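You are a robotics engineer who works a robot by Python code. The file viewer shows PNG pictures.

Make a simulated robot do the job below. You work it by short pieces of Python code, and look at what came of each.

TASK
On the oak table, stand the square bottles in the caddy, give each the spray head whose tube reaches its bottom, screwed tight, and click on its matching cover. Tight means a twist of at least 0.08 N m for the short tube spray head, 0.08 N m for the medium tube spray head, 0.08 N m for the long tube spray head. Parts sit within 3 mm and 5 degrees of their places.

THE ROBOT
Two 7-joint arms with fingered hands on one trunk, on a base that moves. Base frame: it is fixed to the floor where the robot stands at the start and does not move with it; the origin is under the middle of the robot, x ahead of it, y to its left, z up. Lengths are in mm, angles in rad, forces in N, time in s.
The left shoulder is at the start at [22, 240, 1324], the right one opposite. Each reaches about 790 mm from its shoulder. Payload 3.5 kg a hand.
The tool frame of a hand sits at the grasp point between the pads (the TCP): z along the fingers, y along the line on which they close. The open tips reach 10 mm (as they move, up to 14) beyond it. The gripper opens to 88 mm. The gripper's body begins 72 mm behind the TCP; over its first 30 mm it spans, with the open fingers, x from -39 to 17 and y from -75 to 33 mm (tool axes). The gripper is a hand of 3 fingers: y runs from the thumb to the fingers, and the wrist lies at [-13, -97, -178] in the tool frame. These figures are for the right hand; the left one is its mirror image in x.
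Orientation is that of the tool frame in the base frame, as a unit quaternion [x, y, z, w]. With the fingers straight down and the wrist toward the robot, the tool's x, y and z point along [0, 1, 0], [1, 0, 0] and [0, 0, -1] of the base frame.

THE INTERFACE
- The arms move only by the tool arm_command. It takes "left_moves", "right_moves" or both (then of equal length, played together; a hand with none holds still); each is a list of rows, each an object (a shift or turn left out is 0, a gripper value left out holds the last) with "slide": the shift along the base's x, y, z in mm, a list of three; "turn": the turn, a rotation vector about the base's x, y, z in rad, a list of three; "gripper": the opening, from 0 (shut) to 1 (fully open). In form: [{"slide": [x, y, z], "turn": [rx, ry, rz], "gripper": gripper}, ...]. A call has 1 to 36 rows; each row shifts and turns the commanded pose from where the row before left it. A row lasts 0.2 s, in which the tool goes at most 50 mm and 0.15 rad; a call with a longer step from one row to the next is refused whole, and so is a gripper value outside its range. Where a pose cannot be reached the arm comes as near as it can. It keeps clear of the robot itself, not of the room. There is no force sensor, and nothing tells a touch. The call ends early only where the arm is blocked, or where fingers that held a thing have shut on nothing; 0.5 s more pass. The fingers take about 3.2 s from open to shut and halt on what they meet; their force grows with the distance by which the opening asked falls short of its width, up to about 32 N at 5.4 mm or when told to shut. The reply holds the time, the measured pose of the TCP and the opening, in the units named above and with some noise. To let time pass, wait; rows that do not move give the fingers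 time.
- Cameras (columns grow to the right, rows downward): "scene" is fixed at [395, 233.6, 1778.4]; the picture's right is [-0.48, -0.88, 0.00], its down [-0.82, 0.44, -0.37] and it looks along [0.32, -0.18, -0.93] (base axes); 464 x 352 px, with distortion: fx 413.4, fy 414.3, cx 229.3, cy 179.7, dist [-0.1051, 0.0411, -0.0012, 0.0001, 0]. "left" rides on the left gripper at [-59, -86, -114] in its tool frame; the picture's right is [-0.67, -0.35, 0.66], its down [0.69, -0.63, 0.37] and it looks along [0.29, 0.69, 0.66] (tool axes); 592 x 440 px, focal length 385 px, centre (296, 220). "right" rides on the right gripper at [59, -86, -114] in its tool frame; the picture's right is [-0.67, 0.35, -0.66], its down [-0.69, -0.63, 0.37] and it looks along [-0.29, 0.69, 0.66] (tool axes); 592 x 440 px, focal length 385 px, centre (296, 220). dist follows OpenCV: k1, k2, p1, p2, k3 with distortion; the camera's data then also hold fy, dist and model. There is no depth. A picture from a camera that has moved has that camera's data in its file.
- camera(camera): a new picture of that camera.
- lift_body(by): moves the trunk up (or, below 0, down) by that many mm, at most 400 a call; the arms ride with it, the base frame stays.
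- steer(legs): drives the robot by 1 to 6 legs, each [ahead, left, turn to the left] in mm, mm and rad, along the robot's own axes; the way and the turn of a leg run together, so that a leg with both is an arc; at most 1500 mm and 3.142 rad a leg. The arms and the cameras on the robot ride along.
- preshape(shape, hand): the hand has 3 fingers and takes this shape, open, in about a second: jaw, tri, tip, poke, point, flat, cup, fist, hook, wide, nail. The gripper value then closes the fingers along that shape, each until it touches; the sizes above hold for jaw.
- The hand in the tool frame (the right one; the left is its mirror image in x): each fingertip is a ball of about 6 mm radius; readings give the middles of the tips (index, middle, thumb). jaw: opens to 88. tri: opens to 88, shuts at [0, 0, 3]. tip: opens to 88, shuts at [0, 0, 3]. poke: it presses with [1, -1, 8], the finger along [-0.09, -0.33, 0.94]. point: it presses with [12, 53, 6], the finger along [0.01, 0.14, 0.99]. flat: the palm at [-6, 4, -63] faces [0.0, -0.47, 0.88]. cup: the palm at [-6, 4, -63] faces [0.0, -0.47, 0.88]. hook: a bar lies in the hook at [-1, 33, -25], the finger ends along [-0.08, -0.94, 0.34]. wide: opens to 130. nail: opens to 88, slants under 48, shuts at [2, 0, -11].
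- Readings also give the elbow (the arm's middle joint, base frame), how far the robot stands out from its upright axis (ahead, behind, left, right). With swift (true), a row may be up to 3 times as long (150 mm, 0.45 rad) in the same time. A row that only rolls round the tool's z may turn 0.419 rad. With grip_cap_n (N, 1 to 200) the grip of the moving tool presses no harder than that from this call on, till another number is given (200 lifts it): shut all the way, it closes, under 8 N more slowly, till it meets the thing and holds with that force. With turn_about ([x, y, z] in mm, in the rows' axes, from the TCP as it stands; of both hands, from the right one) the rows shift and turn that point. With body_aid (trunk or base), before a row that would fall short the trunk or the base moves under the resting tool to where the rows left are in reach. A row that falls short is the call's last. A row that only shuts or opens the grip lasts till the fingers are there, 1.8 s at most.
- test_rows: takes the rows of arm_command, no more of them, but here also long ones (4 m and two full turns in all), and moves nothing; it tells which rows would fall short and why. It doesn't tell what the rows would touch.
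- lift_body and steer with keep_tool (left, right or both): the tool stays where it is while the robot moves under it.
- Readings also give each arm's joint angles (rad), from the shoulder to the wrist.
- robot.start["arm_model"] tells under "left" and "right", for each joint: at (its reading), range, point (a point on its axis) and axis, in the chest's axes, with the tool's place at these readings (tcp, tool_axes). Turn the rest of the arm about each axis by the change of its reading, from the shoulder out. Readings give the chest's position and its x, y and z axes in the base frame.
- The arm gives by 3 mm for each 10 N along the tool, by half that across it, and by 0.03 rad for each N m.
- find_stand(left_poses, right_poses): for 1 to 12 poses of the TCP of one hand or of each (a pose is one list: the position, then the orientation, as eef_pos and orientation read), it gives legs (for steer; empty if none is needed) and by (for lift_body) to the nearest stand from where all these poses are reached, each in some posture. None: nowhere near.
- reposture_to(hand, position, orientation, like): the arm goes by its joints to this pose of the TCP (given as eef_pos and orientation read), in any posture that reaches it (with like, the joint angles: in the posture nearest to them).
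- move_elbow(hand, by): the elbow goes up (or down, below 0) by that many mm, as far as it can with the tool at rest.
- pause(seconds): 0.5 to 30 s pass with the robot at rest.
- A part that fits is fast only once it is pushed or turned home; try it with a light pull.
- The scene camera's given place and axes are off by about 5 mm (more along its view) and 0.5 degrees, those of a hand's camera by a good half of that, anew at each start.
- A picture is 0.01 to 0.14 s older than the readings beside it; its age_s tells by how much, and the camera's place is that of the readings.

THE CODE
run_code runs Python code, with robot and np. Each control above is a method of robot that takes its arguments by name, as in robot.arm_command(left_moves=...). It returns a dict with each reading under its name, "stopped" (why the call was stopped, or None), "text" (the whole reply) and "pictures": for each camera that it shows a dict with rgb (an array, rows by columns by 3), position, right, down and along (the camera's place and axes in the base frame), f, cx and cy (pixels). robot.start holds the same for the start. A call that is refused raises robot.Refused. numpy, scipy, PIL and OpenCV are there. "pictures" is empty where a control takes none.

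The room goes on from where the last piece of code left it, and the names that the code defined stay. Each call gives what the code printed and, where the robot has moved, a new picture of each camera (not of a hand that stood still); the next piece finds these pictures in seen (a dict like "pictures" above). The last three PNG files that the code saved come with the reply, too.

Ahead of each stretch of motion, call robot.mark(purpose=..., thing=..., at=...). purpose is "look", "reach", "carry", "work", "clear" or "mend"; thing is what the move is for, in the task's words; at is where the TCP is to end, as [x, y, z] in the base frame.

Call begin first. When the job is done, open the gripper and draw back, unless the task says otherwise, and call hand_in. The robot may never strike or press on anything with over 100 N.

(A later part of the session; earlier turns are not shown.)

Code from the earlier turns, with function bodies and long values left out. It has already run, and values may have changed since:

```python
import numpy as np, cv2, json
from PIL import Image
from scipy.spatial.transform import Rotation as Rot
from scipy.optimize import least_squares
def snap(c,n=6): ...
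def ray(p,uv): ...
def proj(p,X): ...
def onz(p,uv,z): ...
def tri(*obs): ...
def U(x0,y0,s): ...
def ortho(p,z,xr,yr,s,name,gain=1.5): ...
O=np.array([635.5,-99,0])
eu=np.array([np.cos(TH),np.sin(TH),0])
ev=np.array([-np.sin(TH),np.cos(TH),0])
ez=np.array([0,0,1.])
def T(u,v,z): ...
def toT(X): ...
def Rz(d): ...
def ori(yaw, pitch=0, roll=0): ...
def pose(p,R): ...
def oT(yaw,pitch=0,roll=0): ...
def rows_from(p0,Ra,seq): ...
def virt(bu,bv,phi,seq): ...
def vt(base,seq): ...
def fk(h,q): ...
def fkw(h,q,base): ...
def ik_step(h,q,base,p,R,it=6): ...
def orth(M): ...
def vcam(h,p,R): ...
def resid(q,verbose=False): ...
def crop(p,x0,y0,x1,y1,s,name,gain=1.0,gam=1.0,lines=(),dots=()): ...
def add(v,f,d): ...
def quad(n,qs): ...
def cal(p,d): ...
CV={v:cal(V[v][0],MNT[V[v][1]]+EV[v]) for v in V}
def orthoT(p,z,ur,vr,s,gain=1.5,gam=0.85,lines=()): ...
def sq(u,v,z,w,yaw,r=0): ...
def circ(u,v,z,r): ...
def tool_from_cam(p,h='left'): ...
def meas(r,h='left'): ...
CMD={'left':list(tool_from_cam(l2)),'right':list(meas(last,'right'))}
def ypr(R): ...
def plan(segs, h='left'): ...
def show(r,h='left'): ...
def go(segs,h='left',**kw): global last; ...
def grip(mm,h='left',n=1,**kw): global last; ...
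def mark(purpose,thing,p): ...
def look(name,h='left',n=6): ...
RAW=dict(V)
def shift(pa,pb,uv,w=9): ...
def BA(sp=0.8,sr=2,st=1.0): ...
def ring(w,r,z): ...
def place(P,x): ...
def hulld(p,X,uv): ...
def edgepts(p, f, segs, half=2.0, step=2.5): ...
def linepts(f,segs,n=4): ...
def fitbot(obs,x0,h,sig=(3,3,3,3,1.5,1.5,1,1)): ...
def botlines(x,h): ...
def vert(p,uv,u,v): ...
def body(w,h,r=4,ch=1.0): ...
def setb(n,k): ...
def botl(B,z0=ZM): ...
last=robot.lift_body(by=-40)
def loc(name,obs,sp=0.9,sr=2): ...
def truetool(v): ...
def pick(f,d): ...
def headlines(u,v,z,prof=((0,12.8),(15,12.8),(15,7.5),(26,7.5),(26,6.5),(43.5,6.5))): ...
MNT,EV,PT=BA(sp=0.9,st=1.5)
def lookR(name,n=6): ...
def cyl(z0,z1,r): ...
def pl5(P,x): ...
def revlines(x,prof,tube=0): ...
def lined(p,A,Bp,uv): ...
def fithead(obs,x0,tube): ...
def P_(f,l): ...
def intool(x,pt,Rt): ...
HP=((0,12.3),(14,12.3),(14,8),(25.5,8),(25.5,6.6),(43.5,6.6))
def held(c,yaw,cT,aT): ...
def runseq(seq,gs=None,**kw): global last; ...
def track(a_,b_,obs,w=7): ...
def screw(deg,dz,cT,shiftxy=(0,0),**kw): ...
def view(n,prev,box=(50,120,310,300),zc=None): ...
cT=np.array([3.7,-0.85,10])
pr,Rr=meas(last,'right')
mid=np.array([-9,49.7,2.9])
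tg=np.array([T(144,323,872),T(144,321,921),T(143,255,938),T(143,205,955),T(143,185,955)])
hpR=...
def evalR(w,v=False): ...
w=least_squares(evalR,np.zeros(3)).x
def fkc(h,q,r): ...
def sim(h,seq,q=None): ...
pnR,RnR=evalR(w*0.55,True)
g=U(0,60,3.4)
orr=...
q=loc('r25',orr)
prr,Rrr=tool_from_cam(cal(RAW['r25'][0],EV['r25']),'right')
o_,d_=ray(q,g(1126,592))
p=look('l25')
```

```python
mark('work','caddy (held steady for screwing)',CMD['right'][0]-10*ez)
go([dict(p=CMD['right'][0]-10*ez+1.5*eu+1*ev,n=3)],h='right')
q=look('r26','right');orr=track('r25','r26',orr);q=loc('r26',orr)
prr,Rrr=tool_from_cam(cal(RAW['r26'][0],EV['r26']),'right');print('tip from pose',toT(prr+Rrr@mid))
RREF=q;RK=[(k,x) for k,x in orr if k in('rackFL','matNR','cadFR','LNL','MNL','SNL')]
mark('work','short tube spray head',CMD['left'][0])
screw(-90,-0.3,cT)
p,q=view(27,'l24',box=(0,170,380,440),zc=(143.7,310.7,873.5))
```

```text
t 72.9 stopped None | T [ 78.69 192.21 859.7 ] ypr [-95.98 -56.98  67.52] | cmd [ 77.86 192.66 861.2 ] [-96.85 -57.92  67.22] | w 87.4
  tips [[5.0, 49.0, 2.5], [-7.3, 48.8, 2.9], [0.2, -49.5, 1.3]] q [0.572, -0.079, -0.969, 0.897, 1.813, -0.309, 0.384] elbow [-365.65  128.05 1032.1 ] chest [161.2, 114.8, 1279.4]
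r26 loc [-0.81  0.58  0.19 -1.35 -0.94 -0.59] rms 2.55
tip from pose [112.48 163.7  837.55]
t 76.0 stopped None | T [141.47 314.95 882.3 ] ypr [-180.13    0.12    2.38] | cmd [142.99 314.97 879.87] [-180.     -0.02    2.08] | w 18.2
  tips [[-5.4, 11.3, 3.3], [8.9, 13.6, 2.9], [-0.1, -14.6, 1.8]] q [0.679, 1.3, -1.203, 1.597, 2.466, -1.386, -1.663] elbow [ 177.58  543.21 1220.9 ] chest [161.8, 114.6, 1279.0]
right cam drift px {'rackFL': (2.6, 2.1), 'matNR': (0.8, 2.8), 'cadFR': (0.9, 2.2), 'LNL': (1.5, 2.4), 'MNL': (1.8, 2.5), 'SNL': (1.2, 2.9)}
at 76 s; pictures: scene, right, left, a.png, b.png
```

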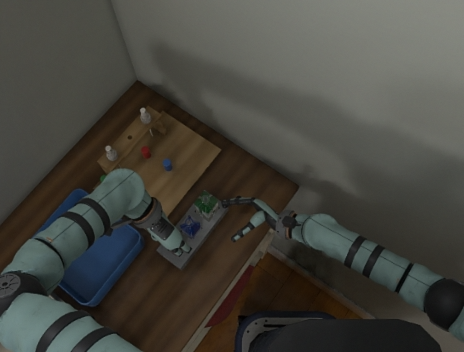

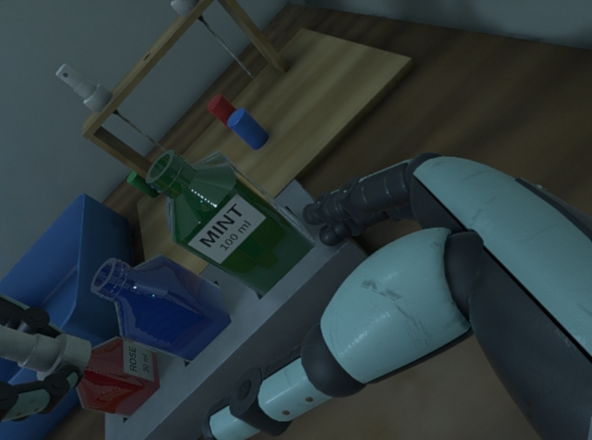

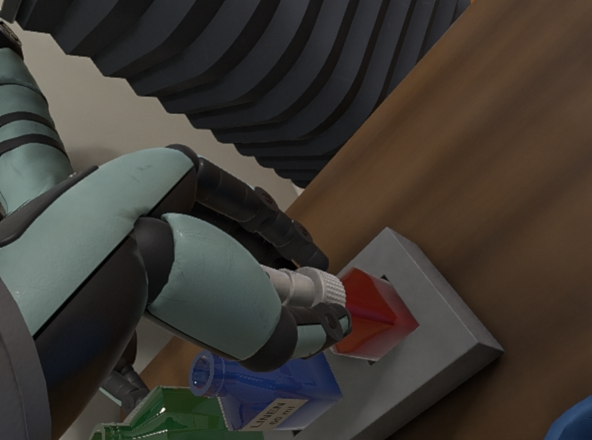

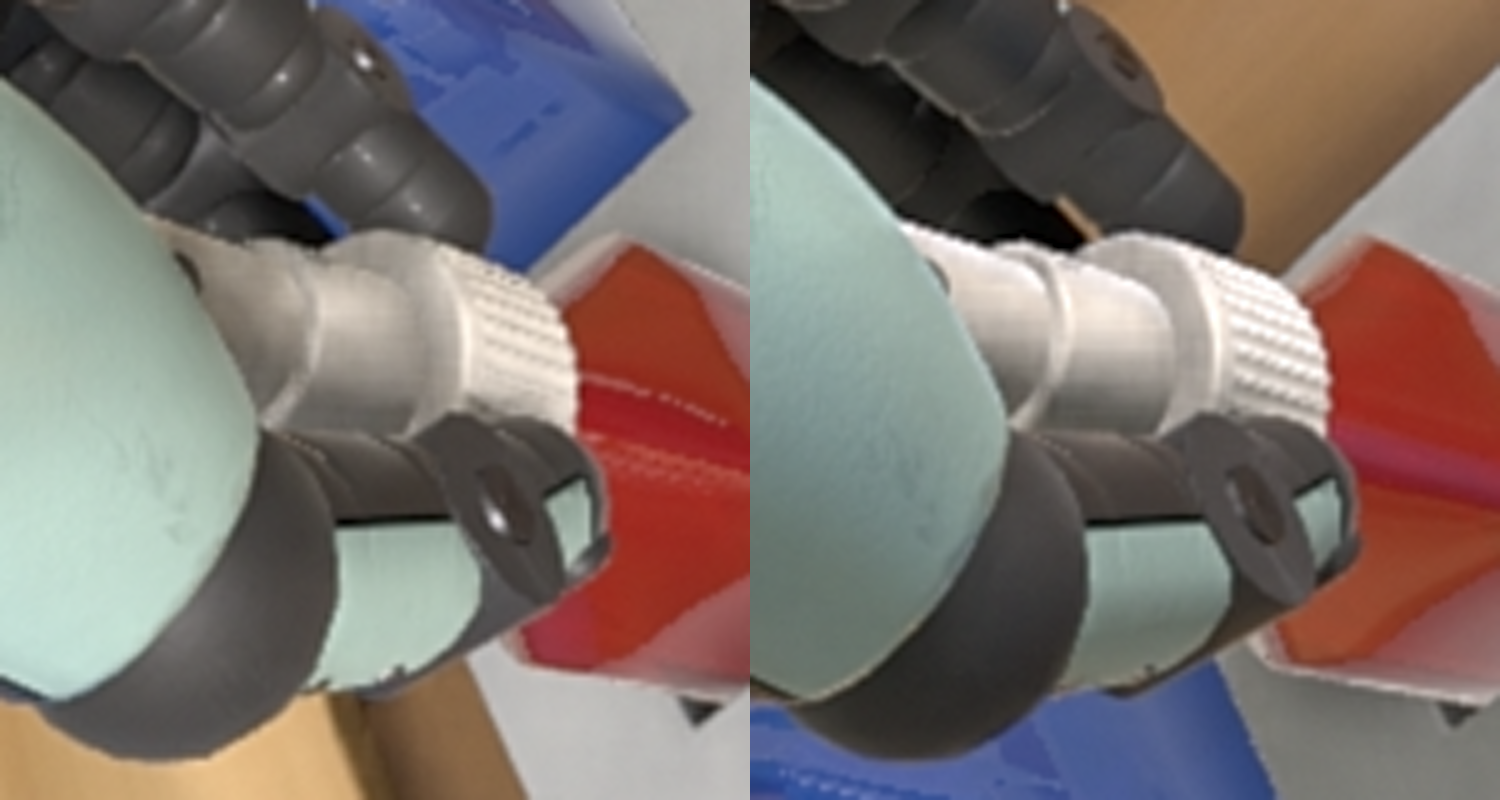

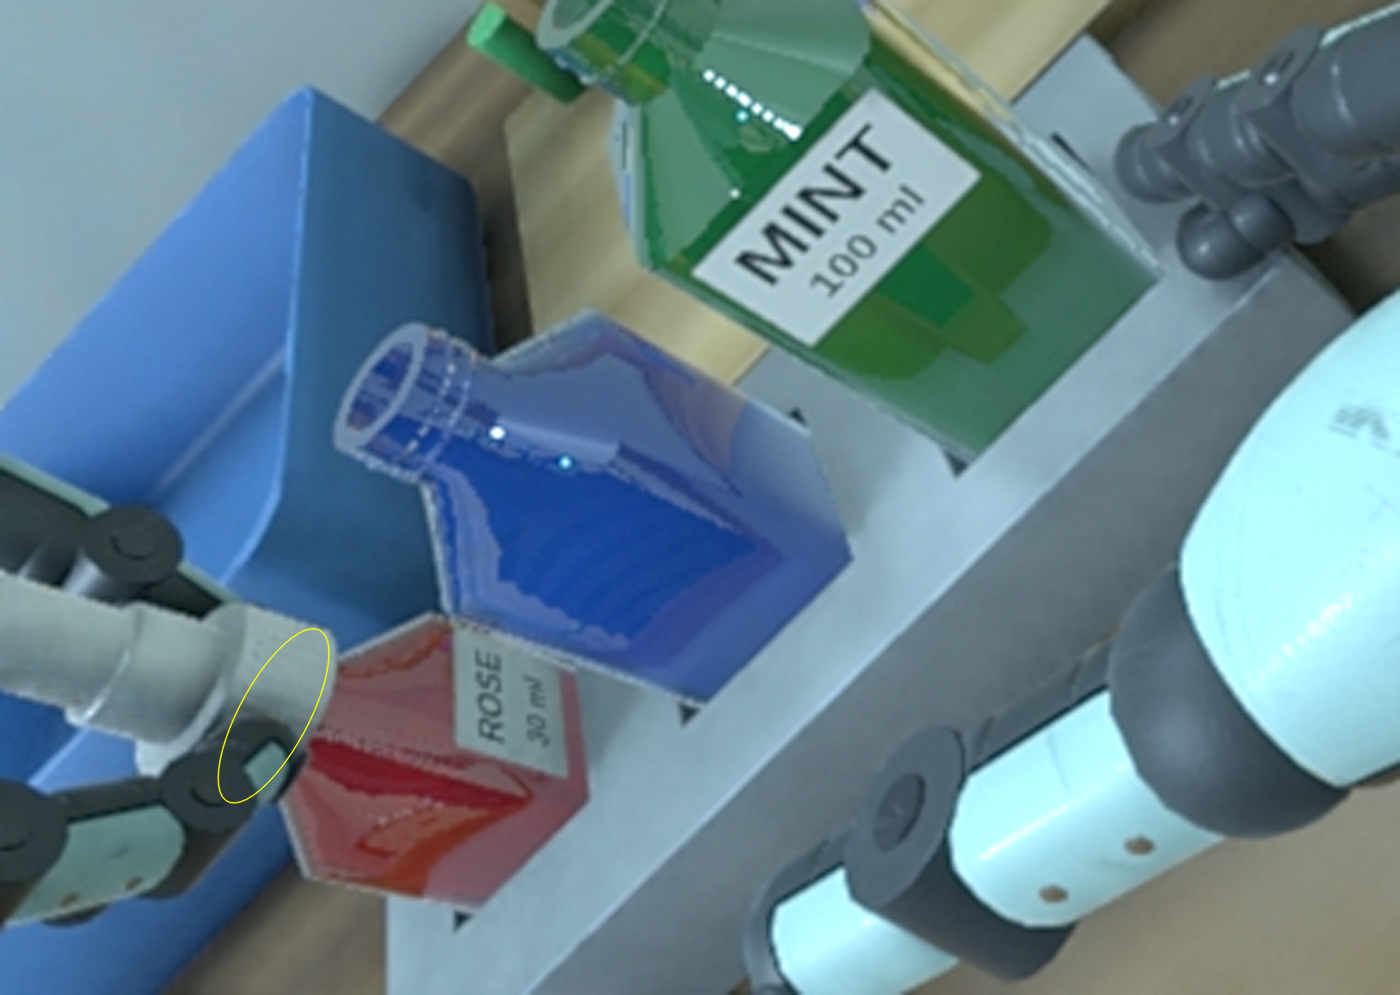

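```python
crop(p,290,200,530,440,5,'a.png',1.5,0.9,dots=[np.array(list(PT.values()))])
p0,Ra=CMD['left'];c0=p0+Ra@cT
seq=[(c0-Rz(-d)@Ra@cT,Rz(-d)@Ra) for d in range(8,200,8)]
print(robot.test_rows(left_moves=rows_from(p0,Ra,seq))['text'].split('\n')[0])
for d,o_ in list(zip(range(8,200,8),sim('left',seq)))[::2]: print(-180-d,*o_)
loc('l24',pick(U(240,100,3.5),{'cadNR':(248,71),'cadNL':(834,798),'cadFL':(402,1128),'SFL':(451,930),'SNL':(623,791),'SNR':(503,609),'MNL':(449,499),'MNR':(349,354),'LNL':(311,275)}));print(toT(truetool('l24')[0]))
```

```text
every row is in reach
-188 [ 0.71  1.26 -1.22  1.55  2.47 -1.5  -1.71] [ 178.55  529.59 1213.34] [ 238.58  295.34 1058.1 ]
-204 [ 0.77  1.2  -1.26  1.52  2.45 -1.67 -1.8 ] [ 179.53  509.3  1208.5 ] [ 230.62  269.83 1058.1 ]
-220 [ 0.82  1.15 -1.29  1.52  2.41 -1.82 -1.89] [ 179.44  491.66 1205.18] [ 215.93  247.5  1058.1 ]
-236 [ 0.86  1.12 -1.32  1.55  2.34 -1.94 -1.98] [ 178.66  477.81 1202.74] [ 195.66  230.09 1058.1 ]
-252 [ 0.88  1.09 -1.35  1.6   2.26 -2.04 -2.08] [ 177.6   468.44 1200.54] [ 171.38  218.94 1058.1 ]
-268 [ 0.88  1.07 -1.36  1.67  2.16 -2.12 -2.19] [ 176.52  463.94 1197.97] [ 144.96  214.91 1058.09]
-284 [ 0.87  1.07 -1.37  1.75  2.03 -2.18 -2.31] [ 175.52  464.67 1194.6 ] [ 118.45  218.32 1058.09]
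-300 [ 0.84  1.07 -1.36  1.84  1.88 -2.23 -2.46] [ 174.5   471.06 1190.18] [  93.91  228.9  1058.09]
-316 [ 0.79  1.09 -1.35  1.94  1.7  -2.24 -2.64] [ 173.23  483.4  1185.16] [  73.24  245.84 1058.09]
-332 [ 0.73  1.12 -1.33  2.03  1.47 -2.19 -2.88] [ 171.84  500.81 1181.96] [  58.04  267.82 1058.09]
-348 [ 0.68  1.17 -1.33  2.11  1.22 -2.06 -3.17] [ 171.51  520.13 1185.21] [  49.49  293.14 1058.08]
-364 [ 0.65  1.24 -1.37  2.17  0.96 -1.85 -3.47] [ 172.73  538.45 1196.95] [  48.24  319.83 1058.08]
l24 loc [-0.25  0.18  0.25 -0.82 -2.21 -2.29] rms 0.38
[139.36 310.54 882.61]
at 76 s; pictures: scene, a.png
```

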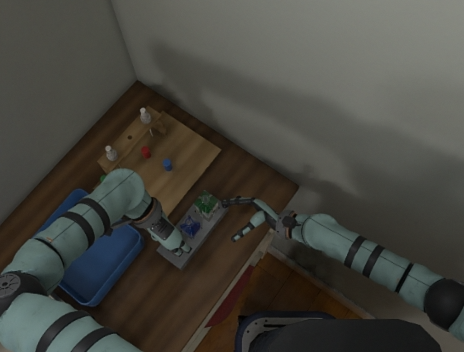

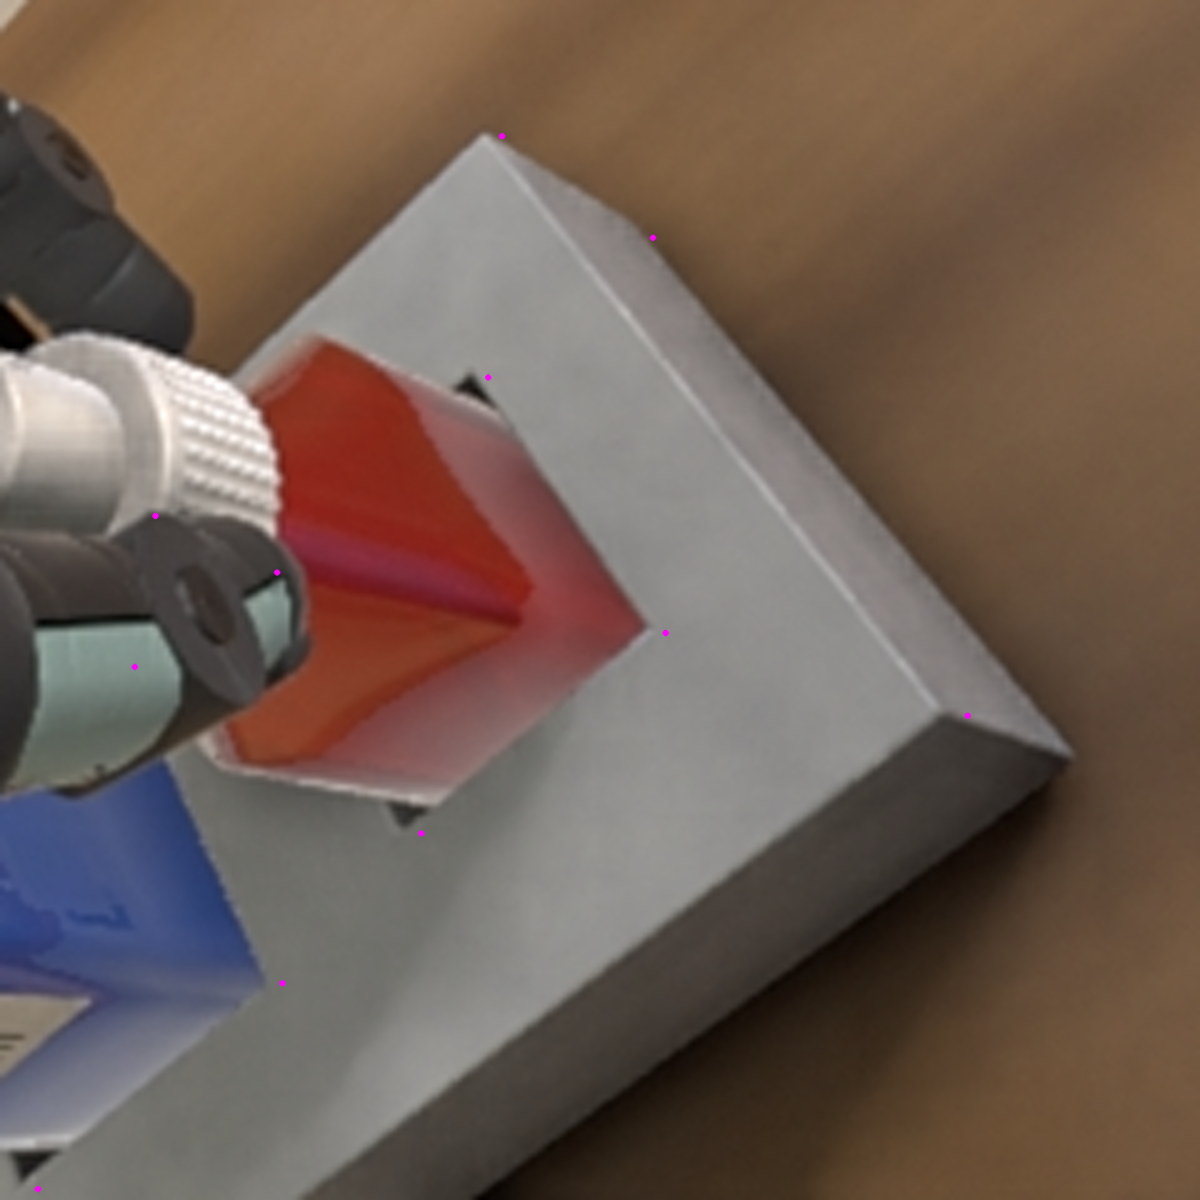

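```python
loc('l27',pick(U(290,200,5),{'cadNL':(486,131),'cadFL':(942,709),'SNL':(471,371),'SFL':(650,626),'SFR':(403,830),'MFL':(267,980),'MFR':(22,1186)}));print(toT(truetool('l27')[0]),ypr(truetool('l27')[1]))
g=U(0,170,1400/380)
orr=pick(g,{'matFL':(504,121),'cadFR':(1086,33),'LFR':(1058,131),'LNR':(1163,271),'LNL':(956,478),'MFR':(799,406),'MNR':(853,557),'MNL':(683,726),'SNR':(589,798),'SNL':(456,932)})
loc('r27',orr,sr=4)
ol24=pick(U(240,100,3.5),{'cadNR':(248,71),'cadNL':(834,798),'cadFL':(402,1128),'SFL':(451,930),'SNL':(623,791),'SNR':(503,609),'MNL':(449,499),'MNR':(349,354),'LNL':(311,275)})
loc('l25',track('l24','l25',ol24));print(toT(truetool('l25')[0]))
L=revlines([143.7,310.7,873.5,0,0],HP)
Image.fromarray(np.hstack([crop(CV[k],270,245,380,335,4.7,None,1.3,0.9,lines=L) for k in('l23','l25','l27')])).save('a.png')
Image.fromarray(np.hstack([crop(CV[k],0,310,130,420,6,None,1.8,0.85,lines=L) for k in('r25','r27')])).save('b.png')
```

```text
l27 loc [1.54 0.48 0.12 0.32 0.75 0.99] rms 0.36
[142.26 314.77 881.61] [-180.31    0.03    2.39]
r27 loc [ 0.11 -0.44 -0.59 -2.97 -0.94  0.18] rms 0.3
l25 loc [-0.42  0.48 -0.47  1.14 -1.09 -0.12] rms 2.1
[139.56 310.76 883.2 ]
at 76 s; pictures: a.png, b.png
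```

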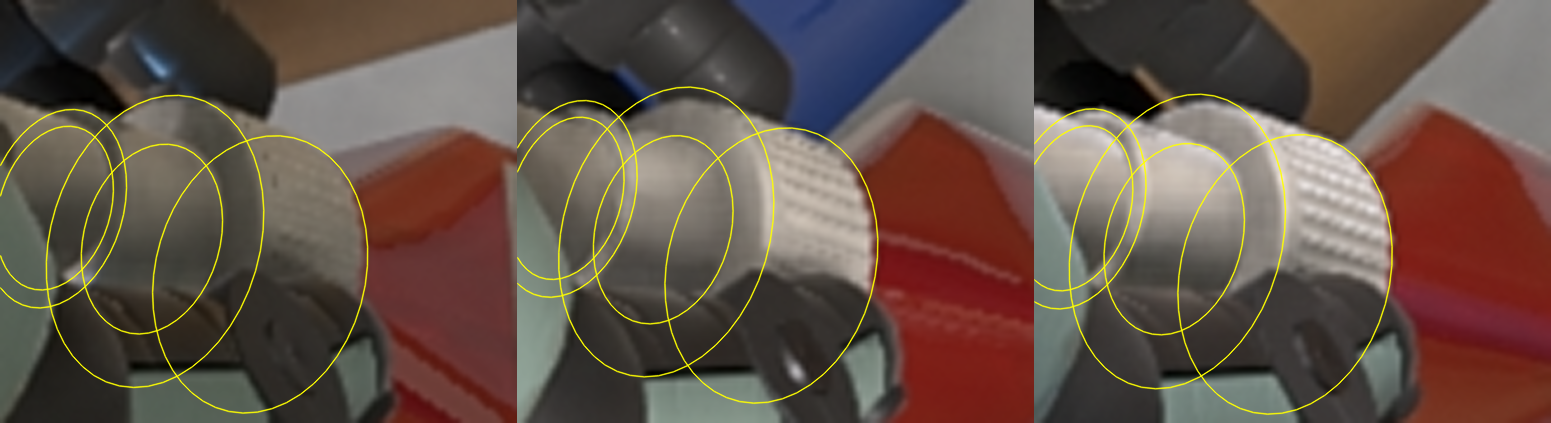

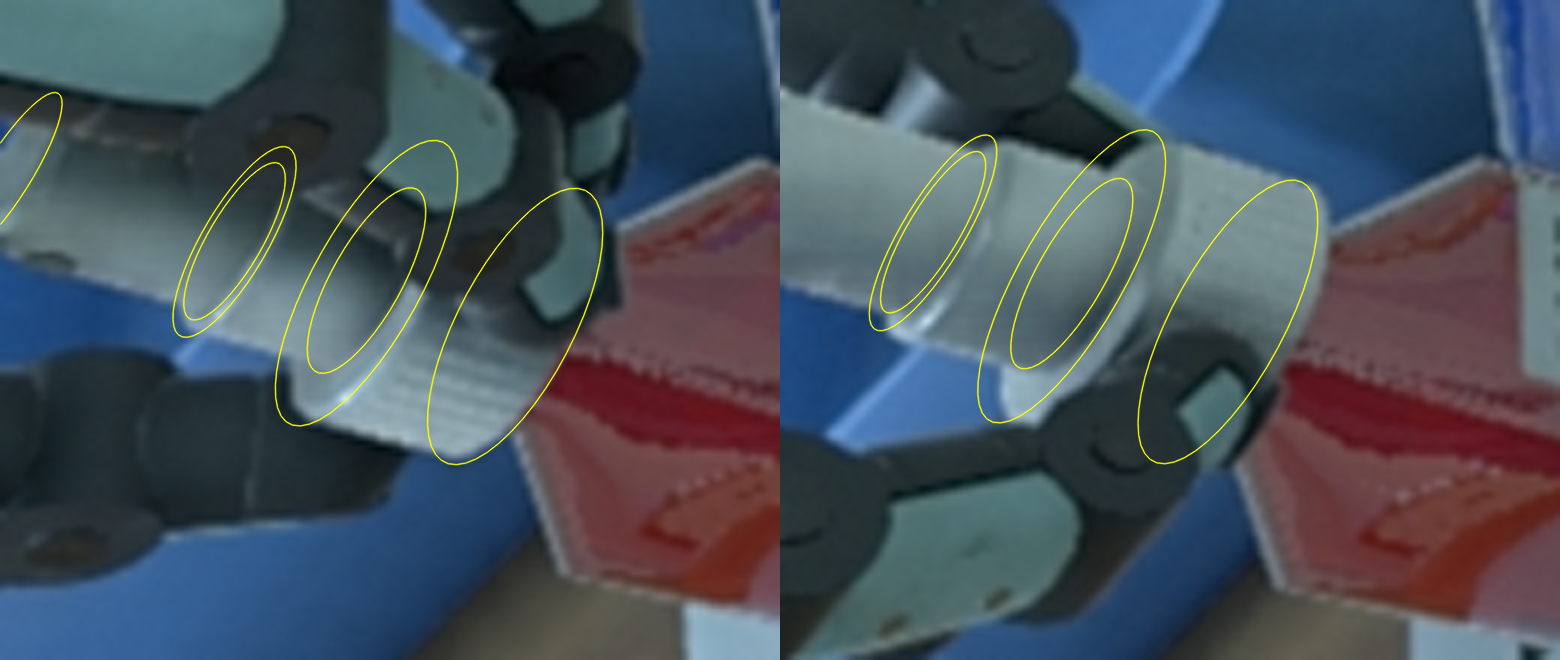

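```python
RREF=CV['r27'];RK=[(k,x) for k,x in orr if k in('cadFR','LNL','MNL','SNL','MFR')];RB=orr
screw(-90,-0.5,cT)
p,q=view(28,'l27',box=(0,170,380,440),zc=(143.7,310.7,873.5))
Image.fromarray(np.hstack([crop(CV[k],0,310,130,420,6,None,1.8,0.85,lines=L) for k in('r27','r28')])).save('c.png')
```

```text
t 79.1 stopped None | T [147.77 311.2  881.4 ] ypr [90.13  0.01  2.11] | cmd [147.91 311.76 879.37] [90.   -0.02  2.08] | w 17.2
  tips [[-5.8, 11.3, 3.1], [8.9, 13.6, 2.9], [-1.4, -16.5, 1.6]] q [0.89, 1.073, -1.374, 1.691, 2.149, -2.121, -2.194] elbow [ 177.77  463.82 1199.3 ] chest [161.6, 114.4, 1279.2]
right cam drift px {'cadFR': (1.1, -0.8), 'LNL': (1.5, -1.0), 'MFR': (1.4, -0.8), 'MNL': (1.3, -1.2), 'SNL': (1.6, -1.5)}
at 79 s; pictures: scene, left, a.png, b.png, c.png
```

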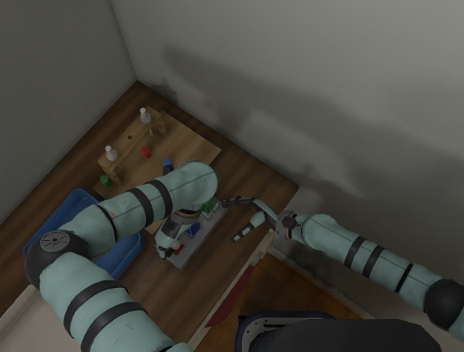

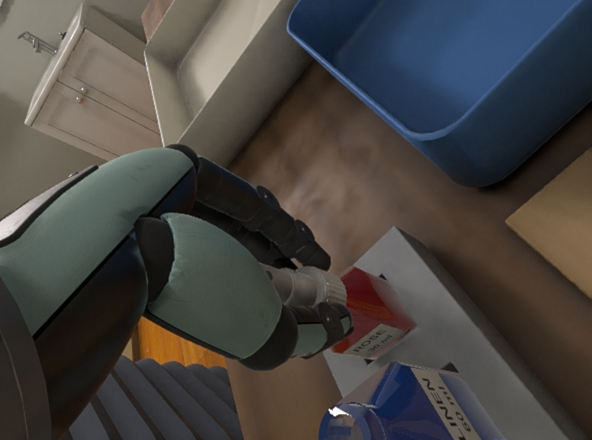

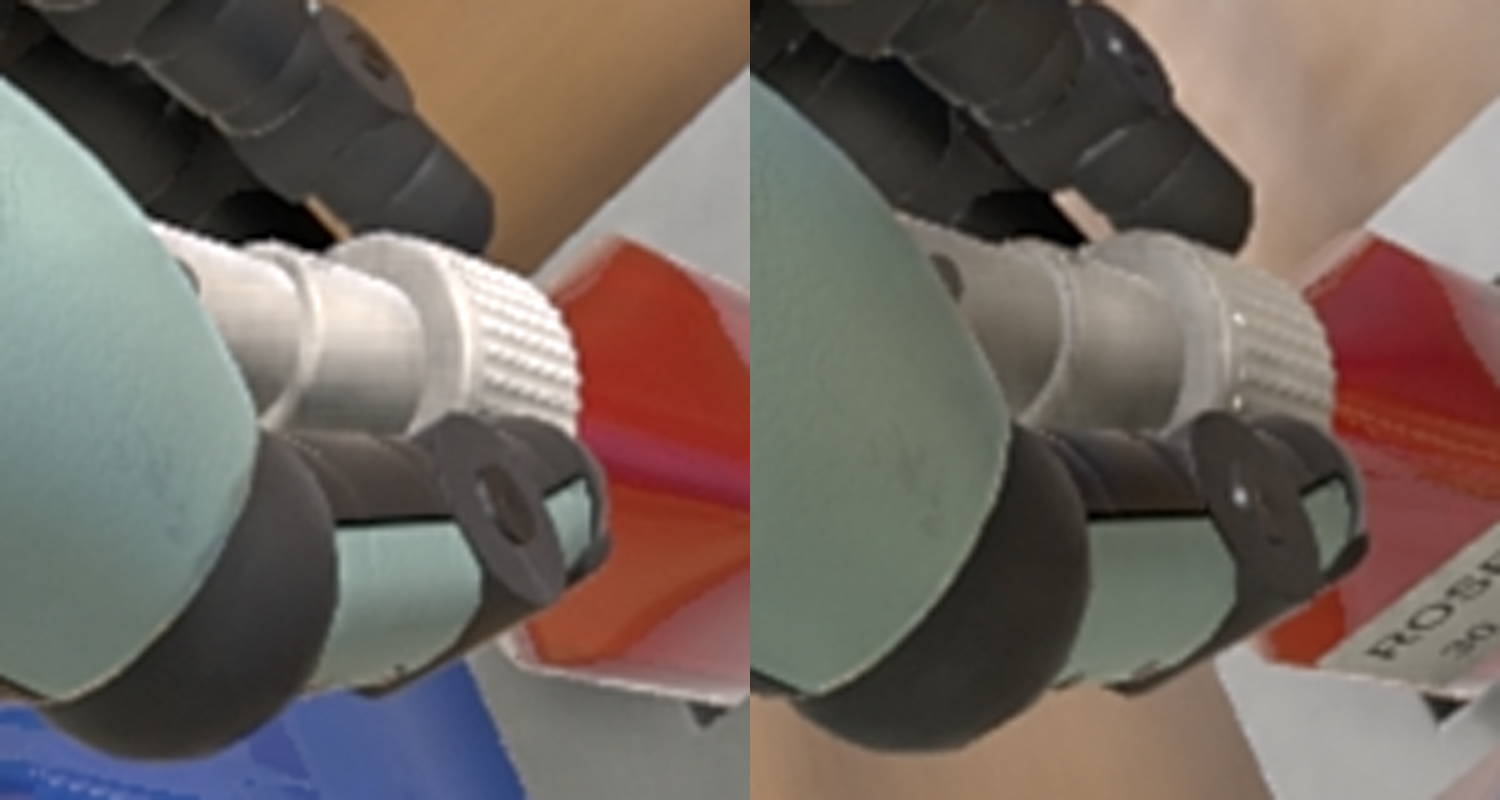

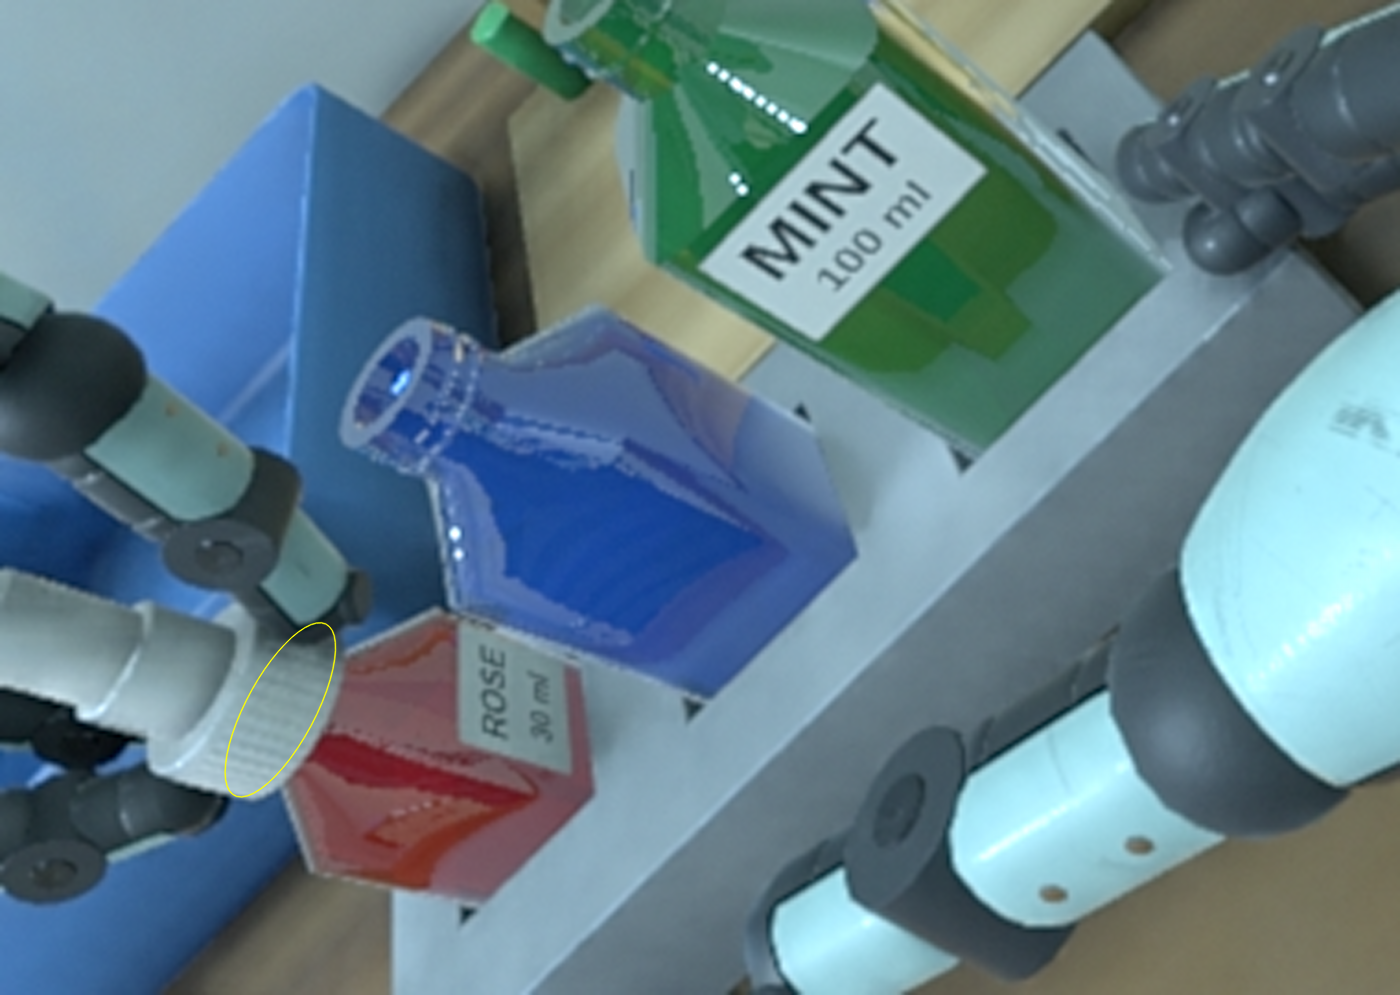

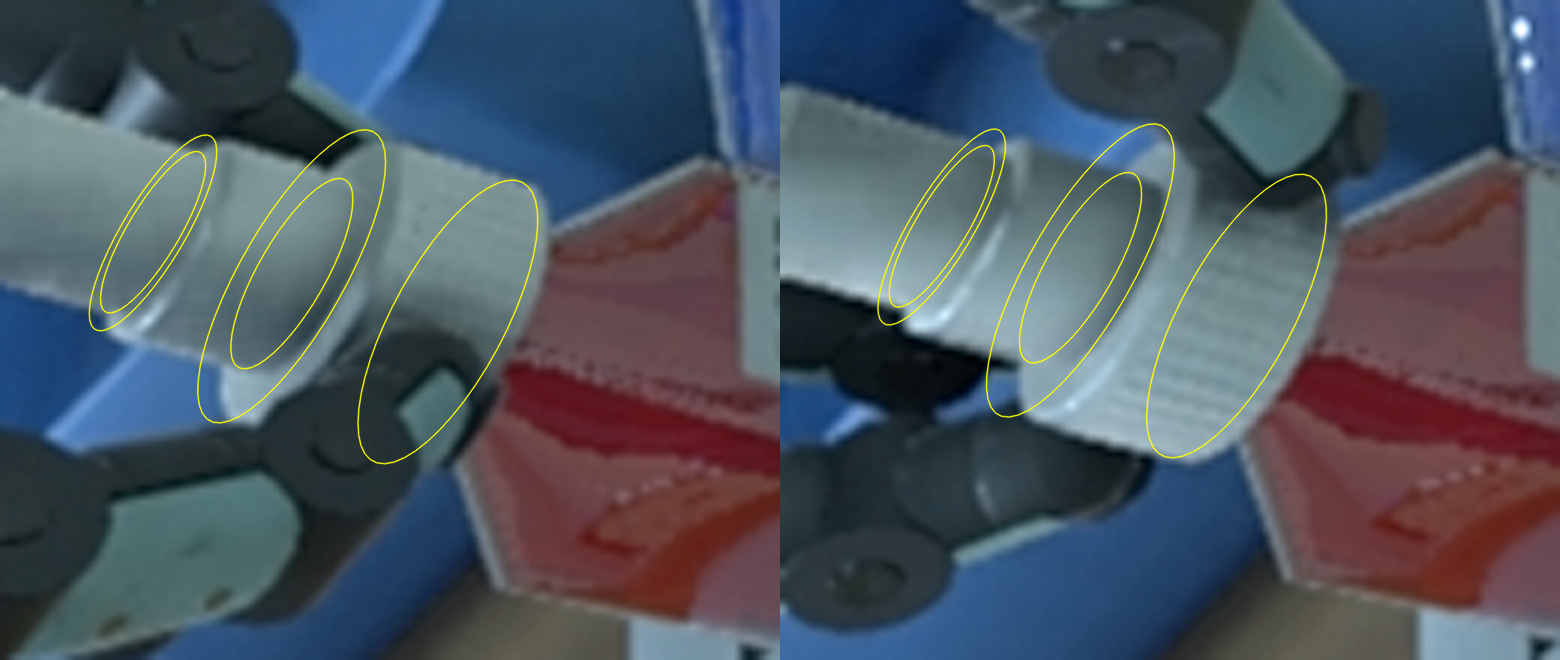

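```python
screw(-70,-0.4,cT)
p,q=view(29,'l28',box=(0,170,380,440),zc=(143.7,310.7,873.5))
Image.fromarray(np.hstack([crop(CV[k],0,310,130,420,6,None,1.8,0.85,lines=L) for k in('r28','r29')])).save('c.png')
```

```text
t 81.5 stopped None | T [145.78 308.16 881.1 ] ypr [19.88 -0.26  2.13] | cmd [146.04 307.39 878.97] [20.   -0.02  2.08] | w 15.9
  tips [[-6.1, 11.2, 3.5], [8.9, 13.6, 2.9], [-1.4, -16.5, 1.6]] q [0.733, 1.147, -1.365, 2.086, 1.367, -2.133, -3.0] elbow [ 176.93  503.92 1190.9 ] chest [161.4, 114.6, 1279.2]
right cam drift px {'cadFR': (1.0, -1.0), 'LNL': (1.5, -1.1), 'MFR': (1.5, -0.9), 'MNL': (1.5, -1.4), 'SNL': (1.9, -1.7)}
at 82 s; pictures: scene, left, a.png, b.png, c.png
```

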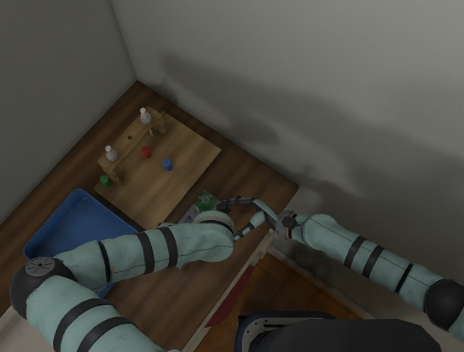

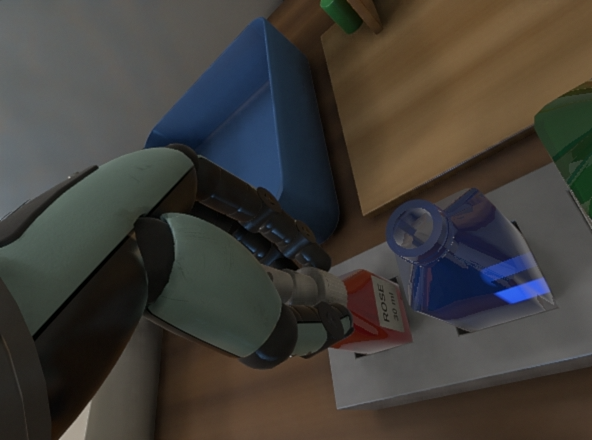

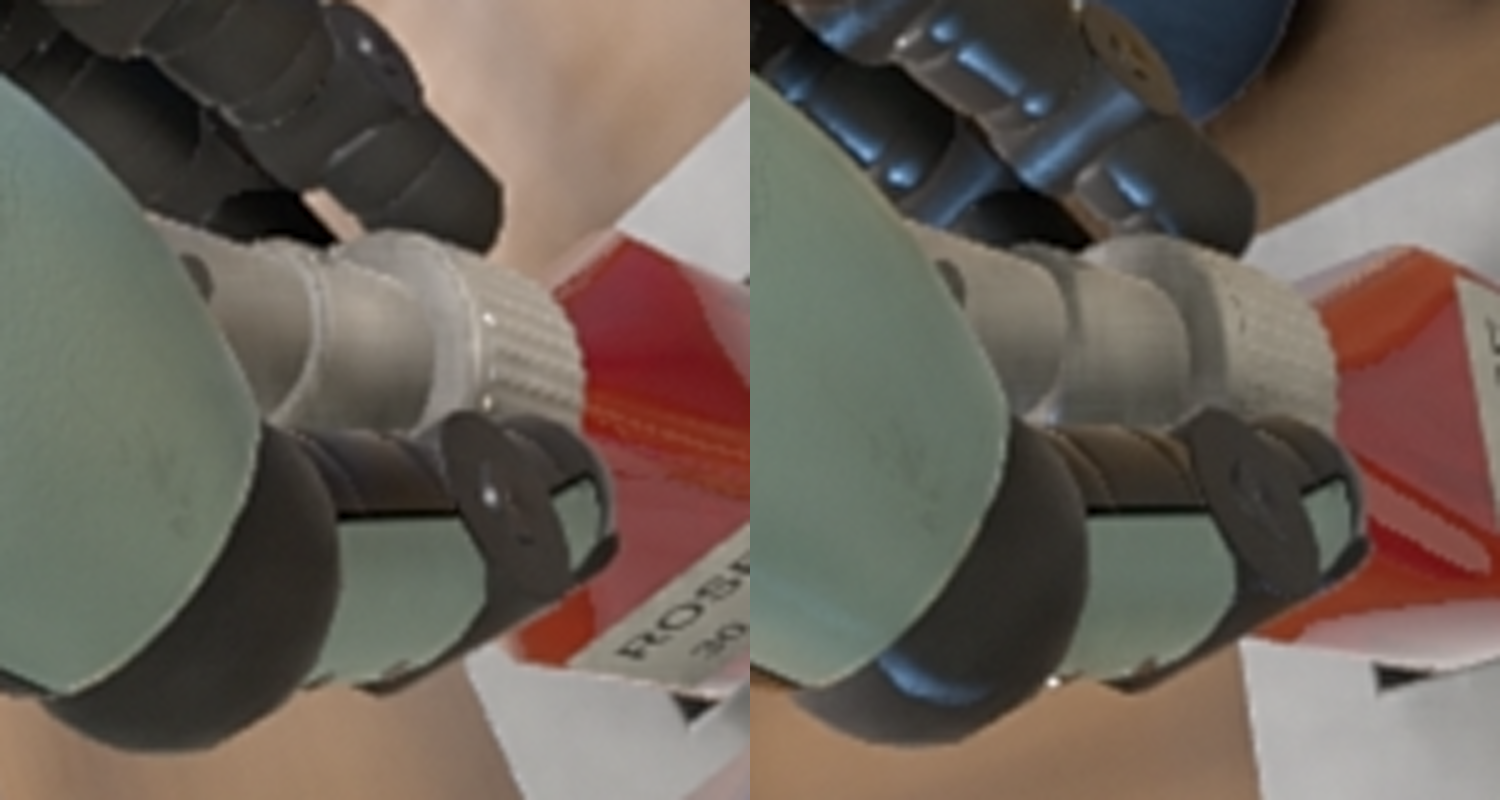

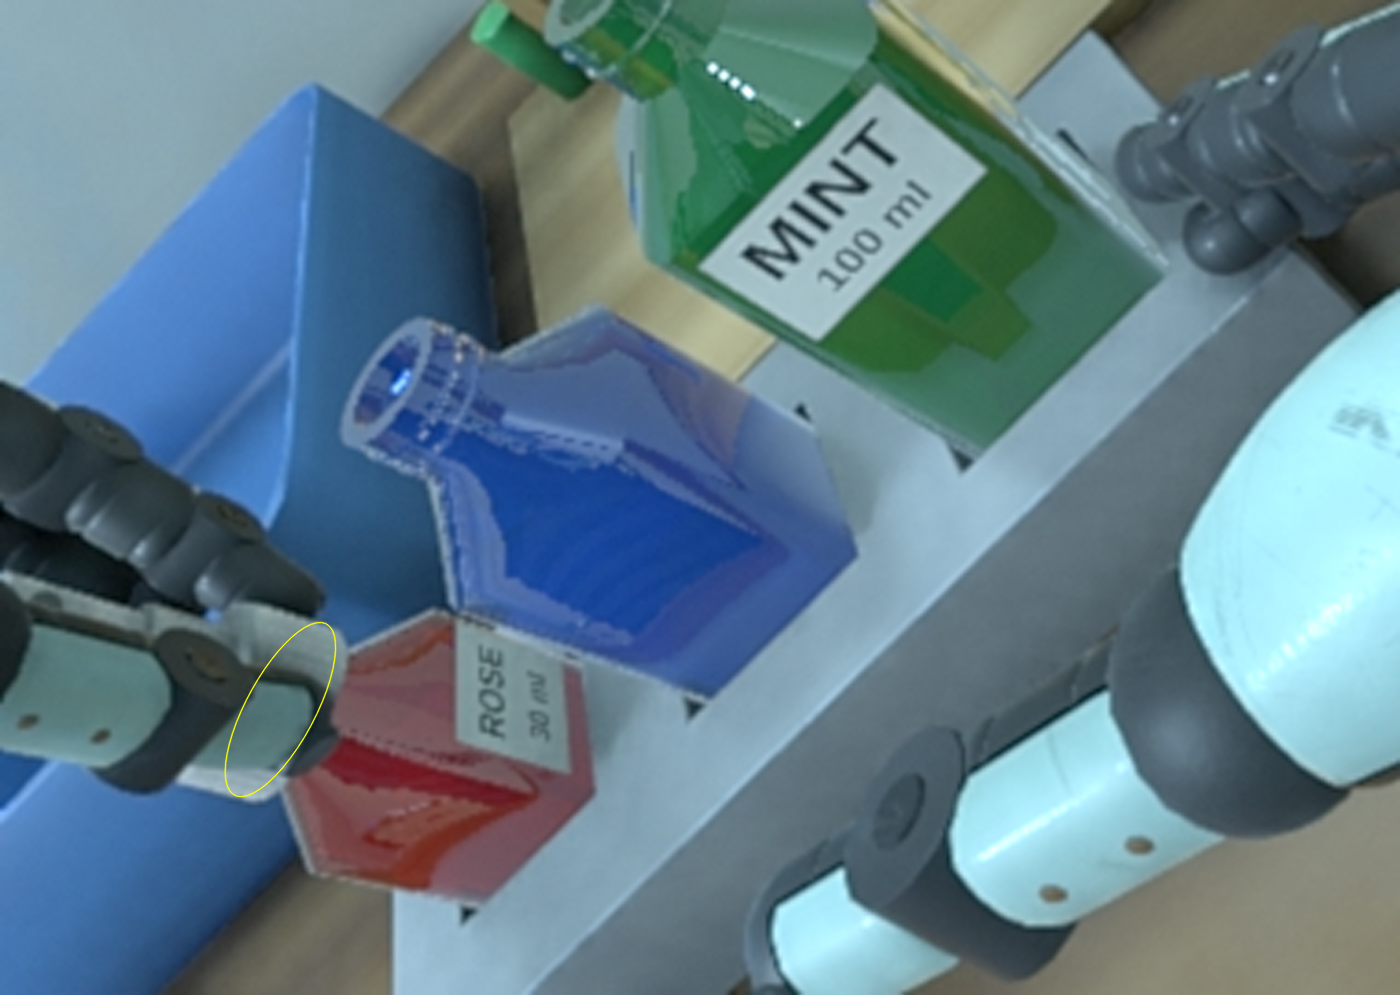

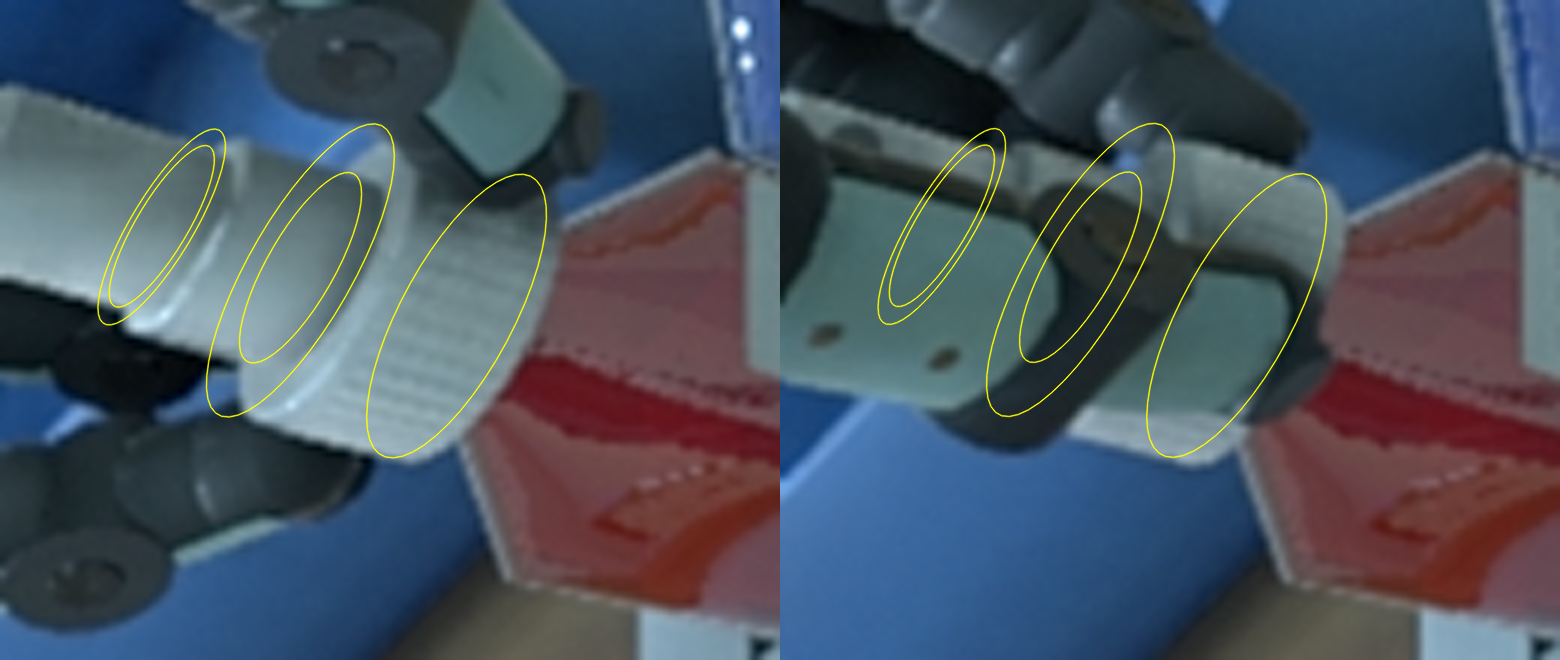

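```python
def screwseq(deg,dz,cT,shiftxy=(0,0),step=0.145):
    p0,Ra=CMD['left'];c=p0+Ra@cT
    n=int(np.ceil(abs(np.radians(deg))/step))+1
    w=np.ones(n);w[0]=w[-1]=0.5;s=np.cumsum(w)/w.sum()
    return [(c+x*(dz*ez+shiftxy[0]*eu+shiftxy[1]*ev)-Rz(deg*x)@Ra@cT,Rz(deg*x)@Ra) for x in s]
def screw(deg,dz,cT,shiftxy=(0,0),**kw):
    if abs(deg)>285:
        screw(deg/2,dz/2,cT,np.array(shiftxy)/2,**kw);screw(deg/2,dz/2,cT,np.array(shiftxy)/2,**kw)
    else: runseq(screwseq(deg,dz,cT,shiftxy),**kw)
go([dict(p=CMD['left'][0]+3*ez,n=4,g=31)])
p=look('l30',n=2)
assert last['left_gripper_width']>28
screw(350,0,cT)
p,q=view(31,'l30',box=(0,170,380,440),zc=(143.7,310.7,871.4))
```

```text
t 83.5 stopped None | T [145.23 306.54 883.6 ] ypr [20.03 -0.25  2.13] | cmd [146.04 307.39 881.97] [20.   -0.02  2.08] | w 28.9
  tips [[-5.2, 21.5, 4.0], [8.4, 22.5, 2.3], [-0.6, -22.8, 2.3]] q [0.737, 1.15, -1.363, 2.089, 1.372, -2.133, -3.0] elbow [ 176.08  507.75 1192.4 ] chest [161.3, 114.5, 1279.2]
t 88.5 stopped None | T [141.78 314.91 885.  ] ypr [-165.36   -0.05    2.  ] | cmd [141.97 314.61 881.97] [-165.     -0.02    2.08] | w 28.9
  tips [[-5.2, 21.5, 4.0], [8.4, 22.5, 2.3], [-0.6, -22.8, 2.3]] q [0.618, 1.361, -1.176, 1.656, 2.452, -1.187, -1.566] elbow [ 176.75  560.64 1227.6 ] chest [161.5, 115.0, 1279.2]
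t 93.5 stopped None | T [144.56 306.75 884.9 ] ypr [ 9.77 -0.39  2.25] | cmd [145.39 307.06 881.97] [10.   -0.02  2.08] | w 28.9
  tips [[-5.2, 21.5, 4.0], [8.4, 22.5, 2.3], [-0.6, -22.8, 2.3]] q [-0.044, 0.513, -0.29, 2.107, 0.691, -2.346, 2.297] elbow [   1.61  575.52 1014.9 ] chest [161.0, 114.5, 1278.9]
right cam drift px {'cadFR': (1.4, -0.8), 'LNL': (2.9, 6.7), 'MFR': (1.6, -0.9), 'MNL': (12.0, 80.6), 'SNL': (2.2, -1.6)}
at 94 s; pictures: scene, left, a.png, b.png
```

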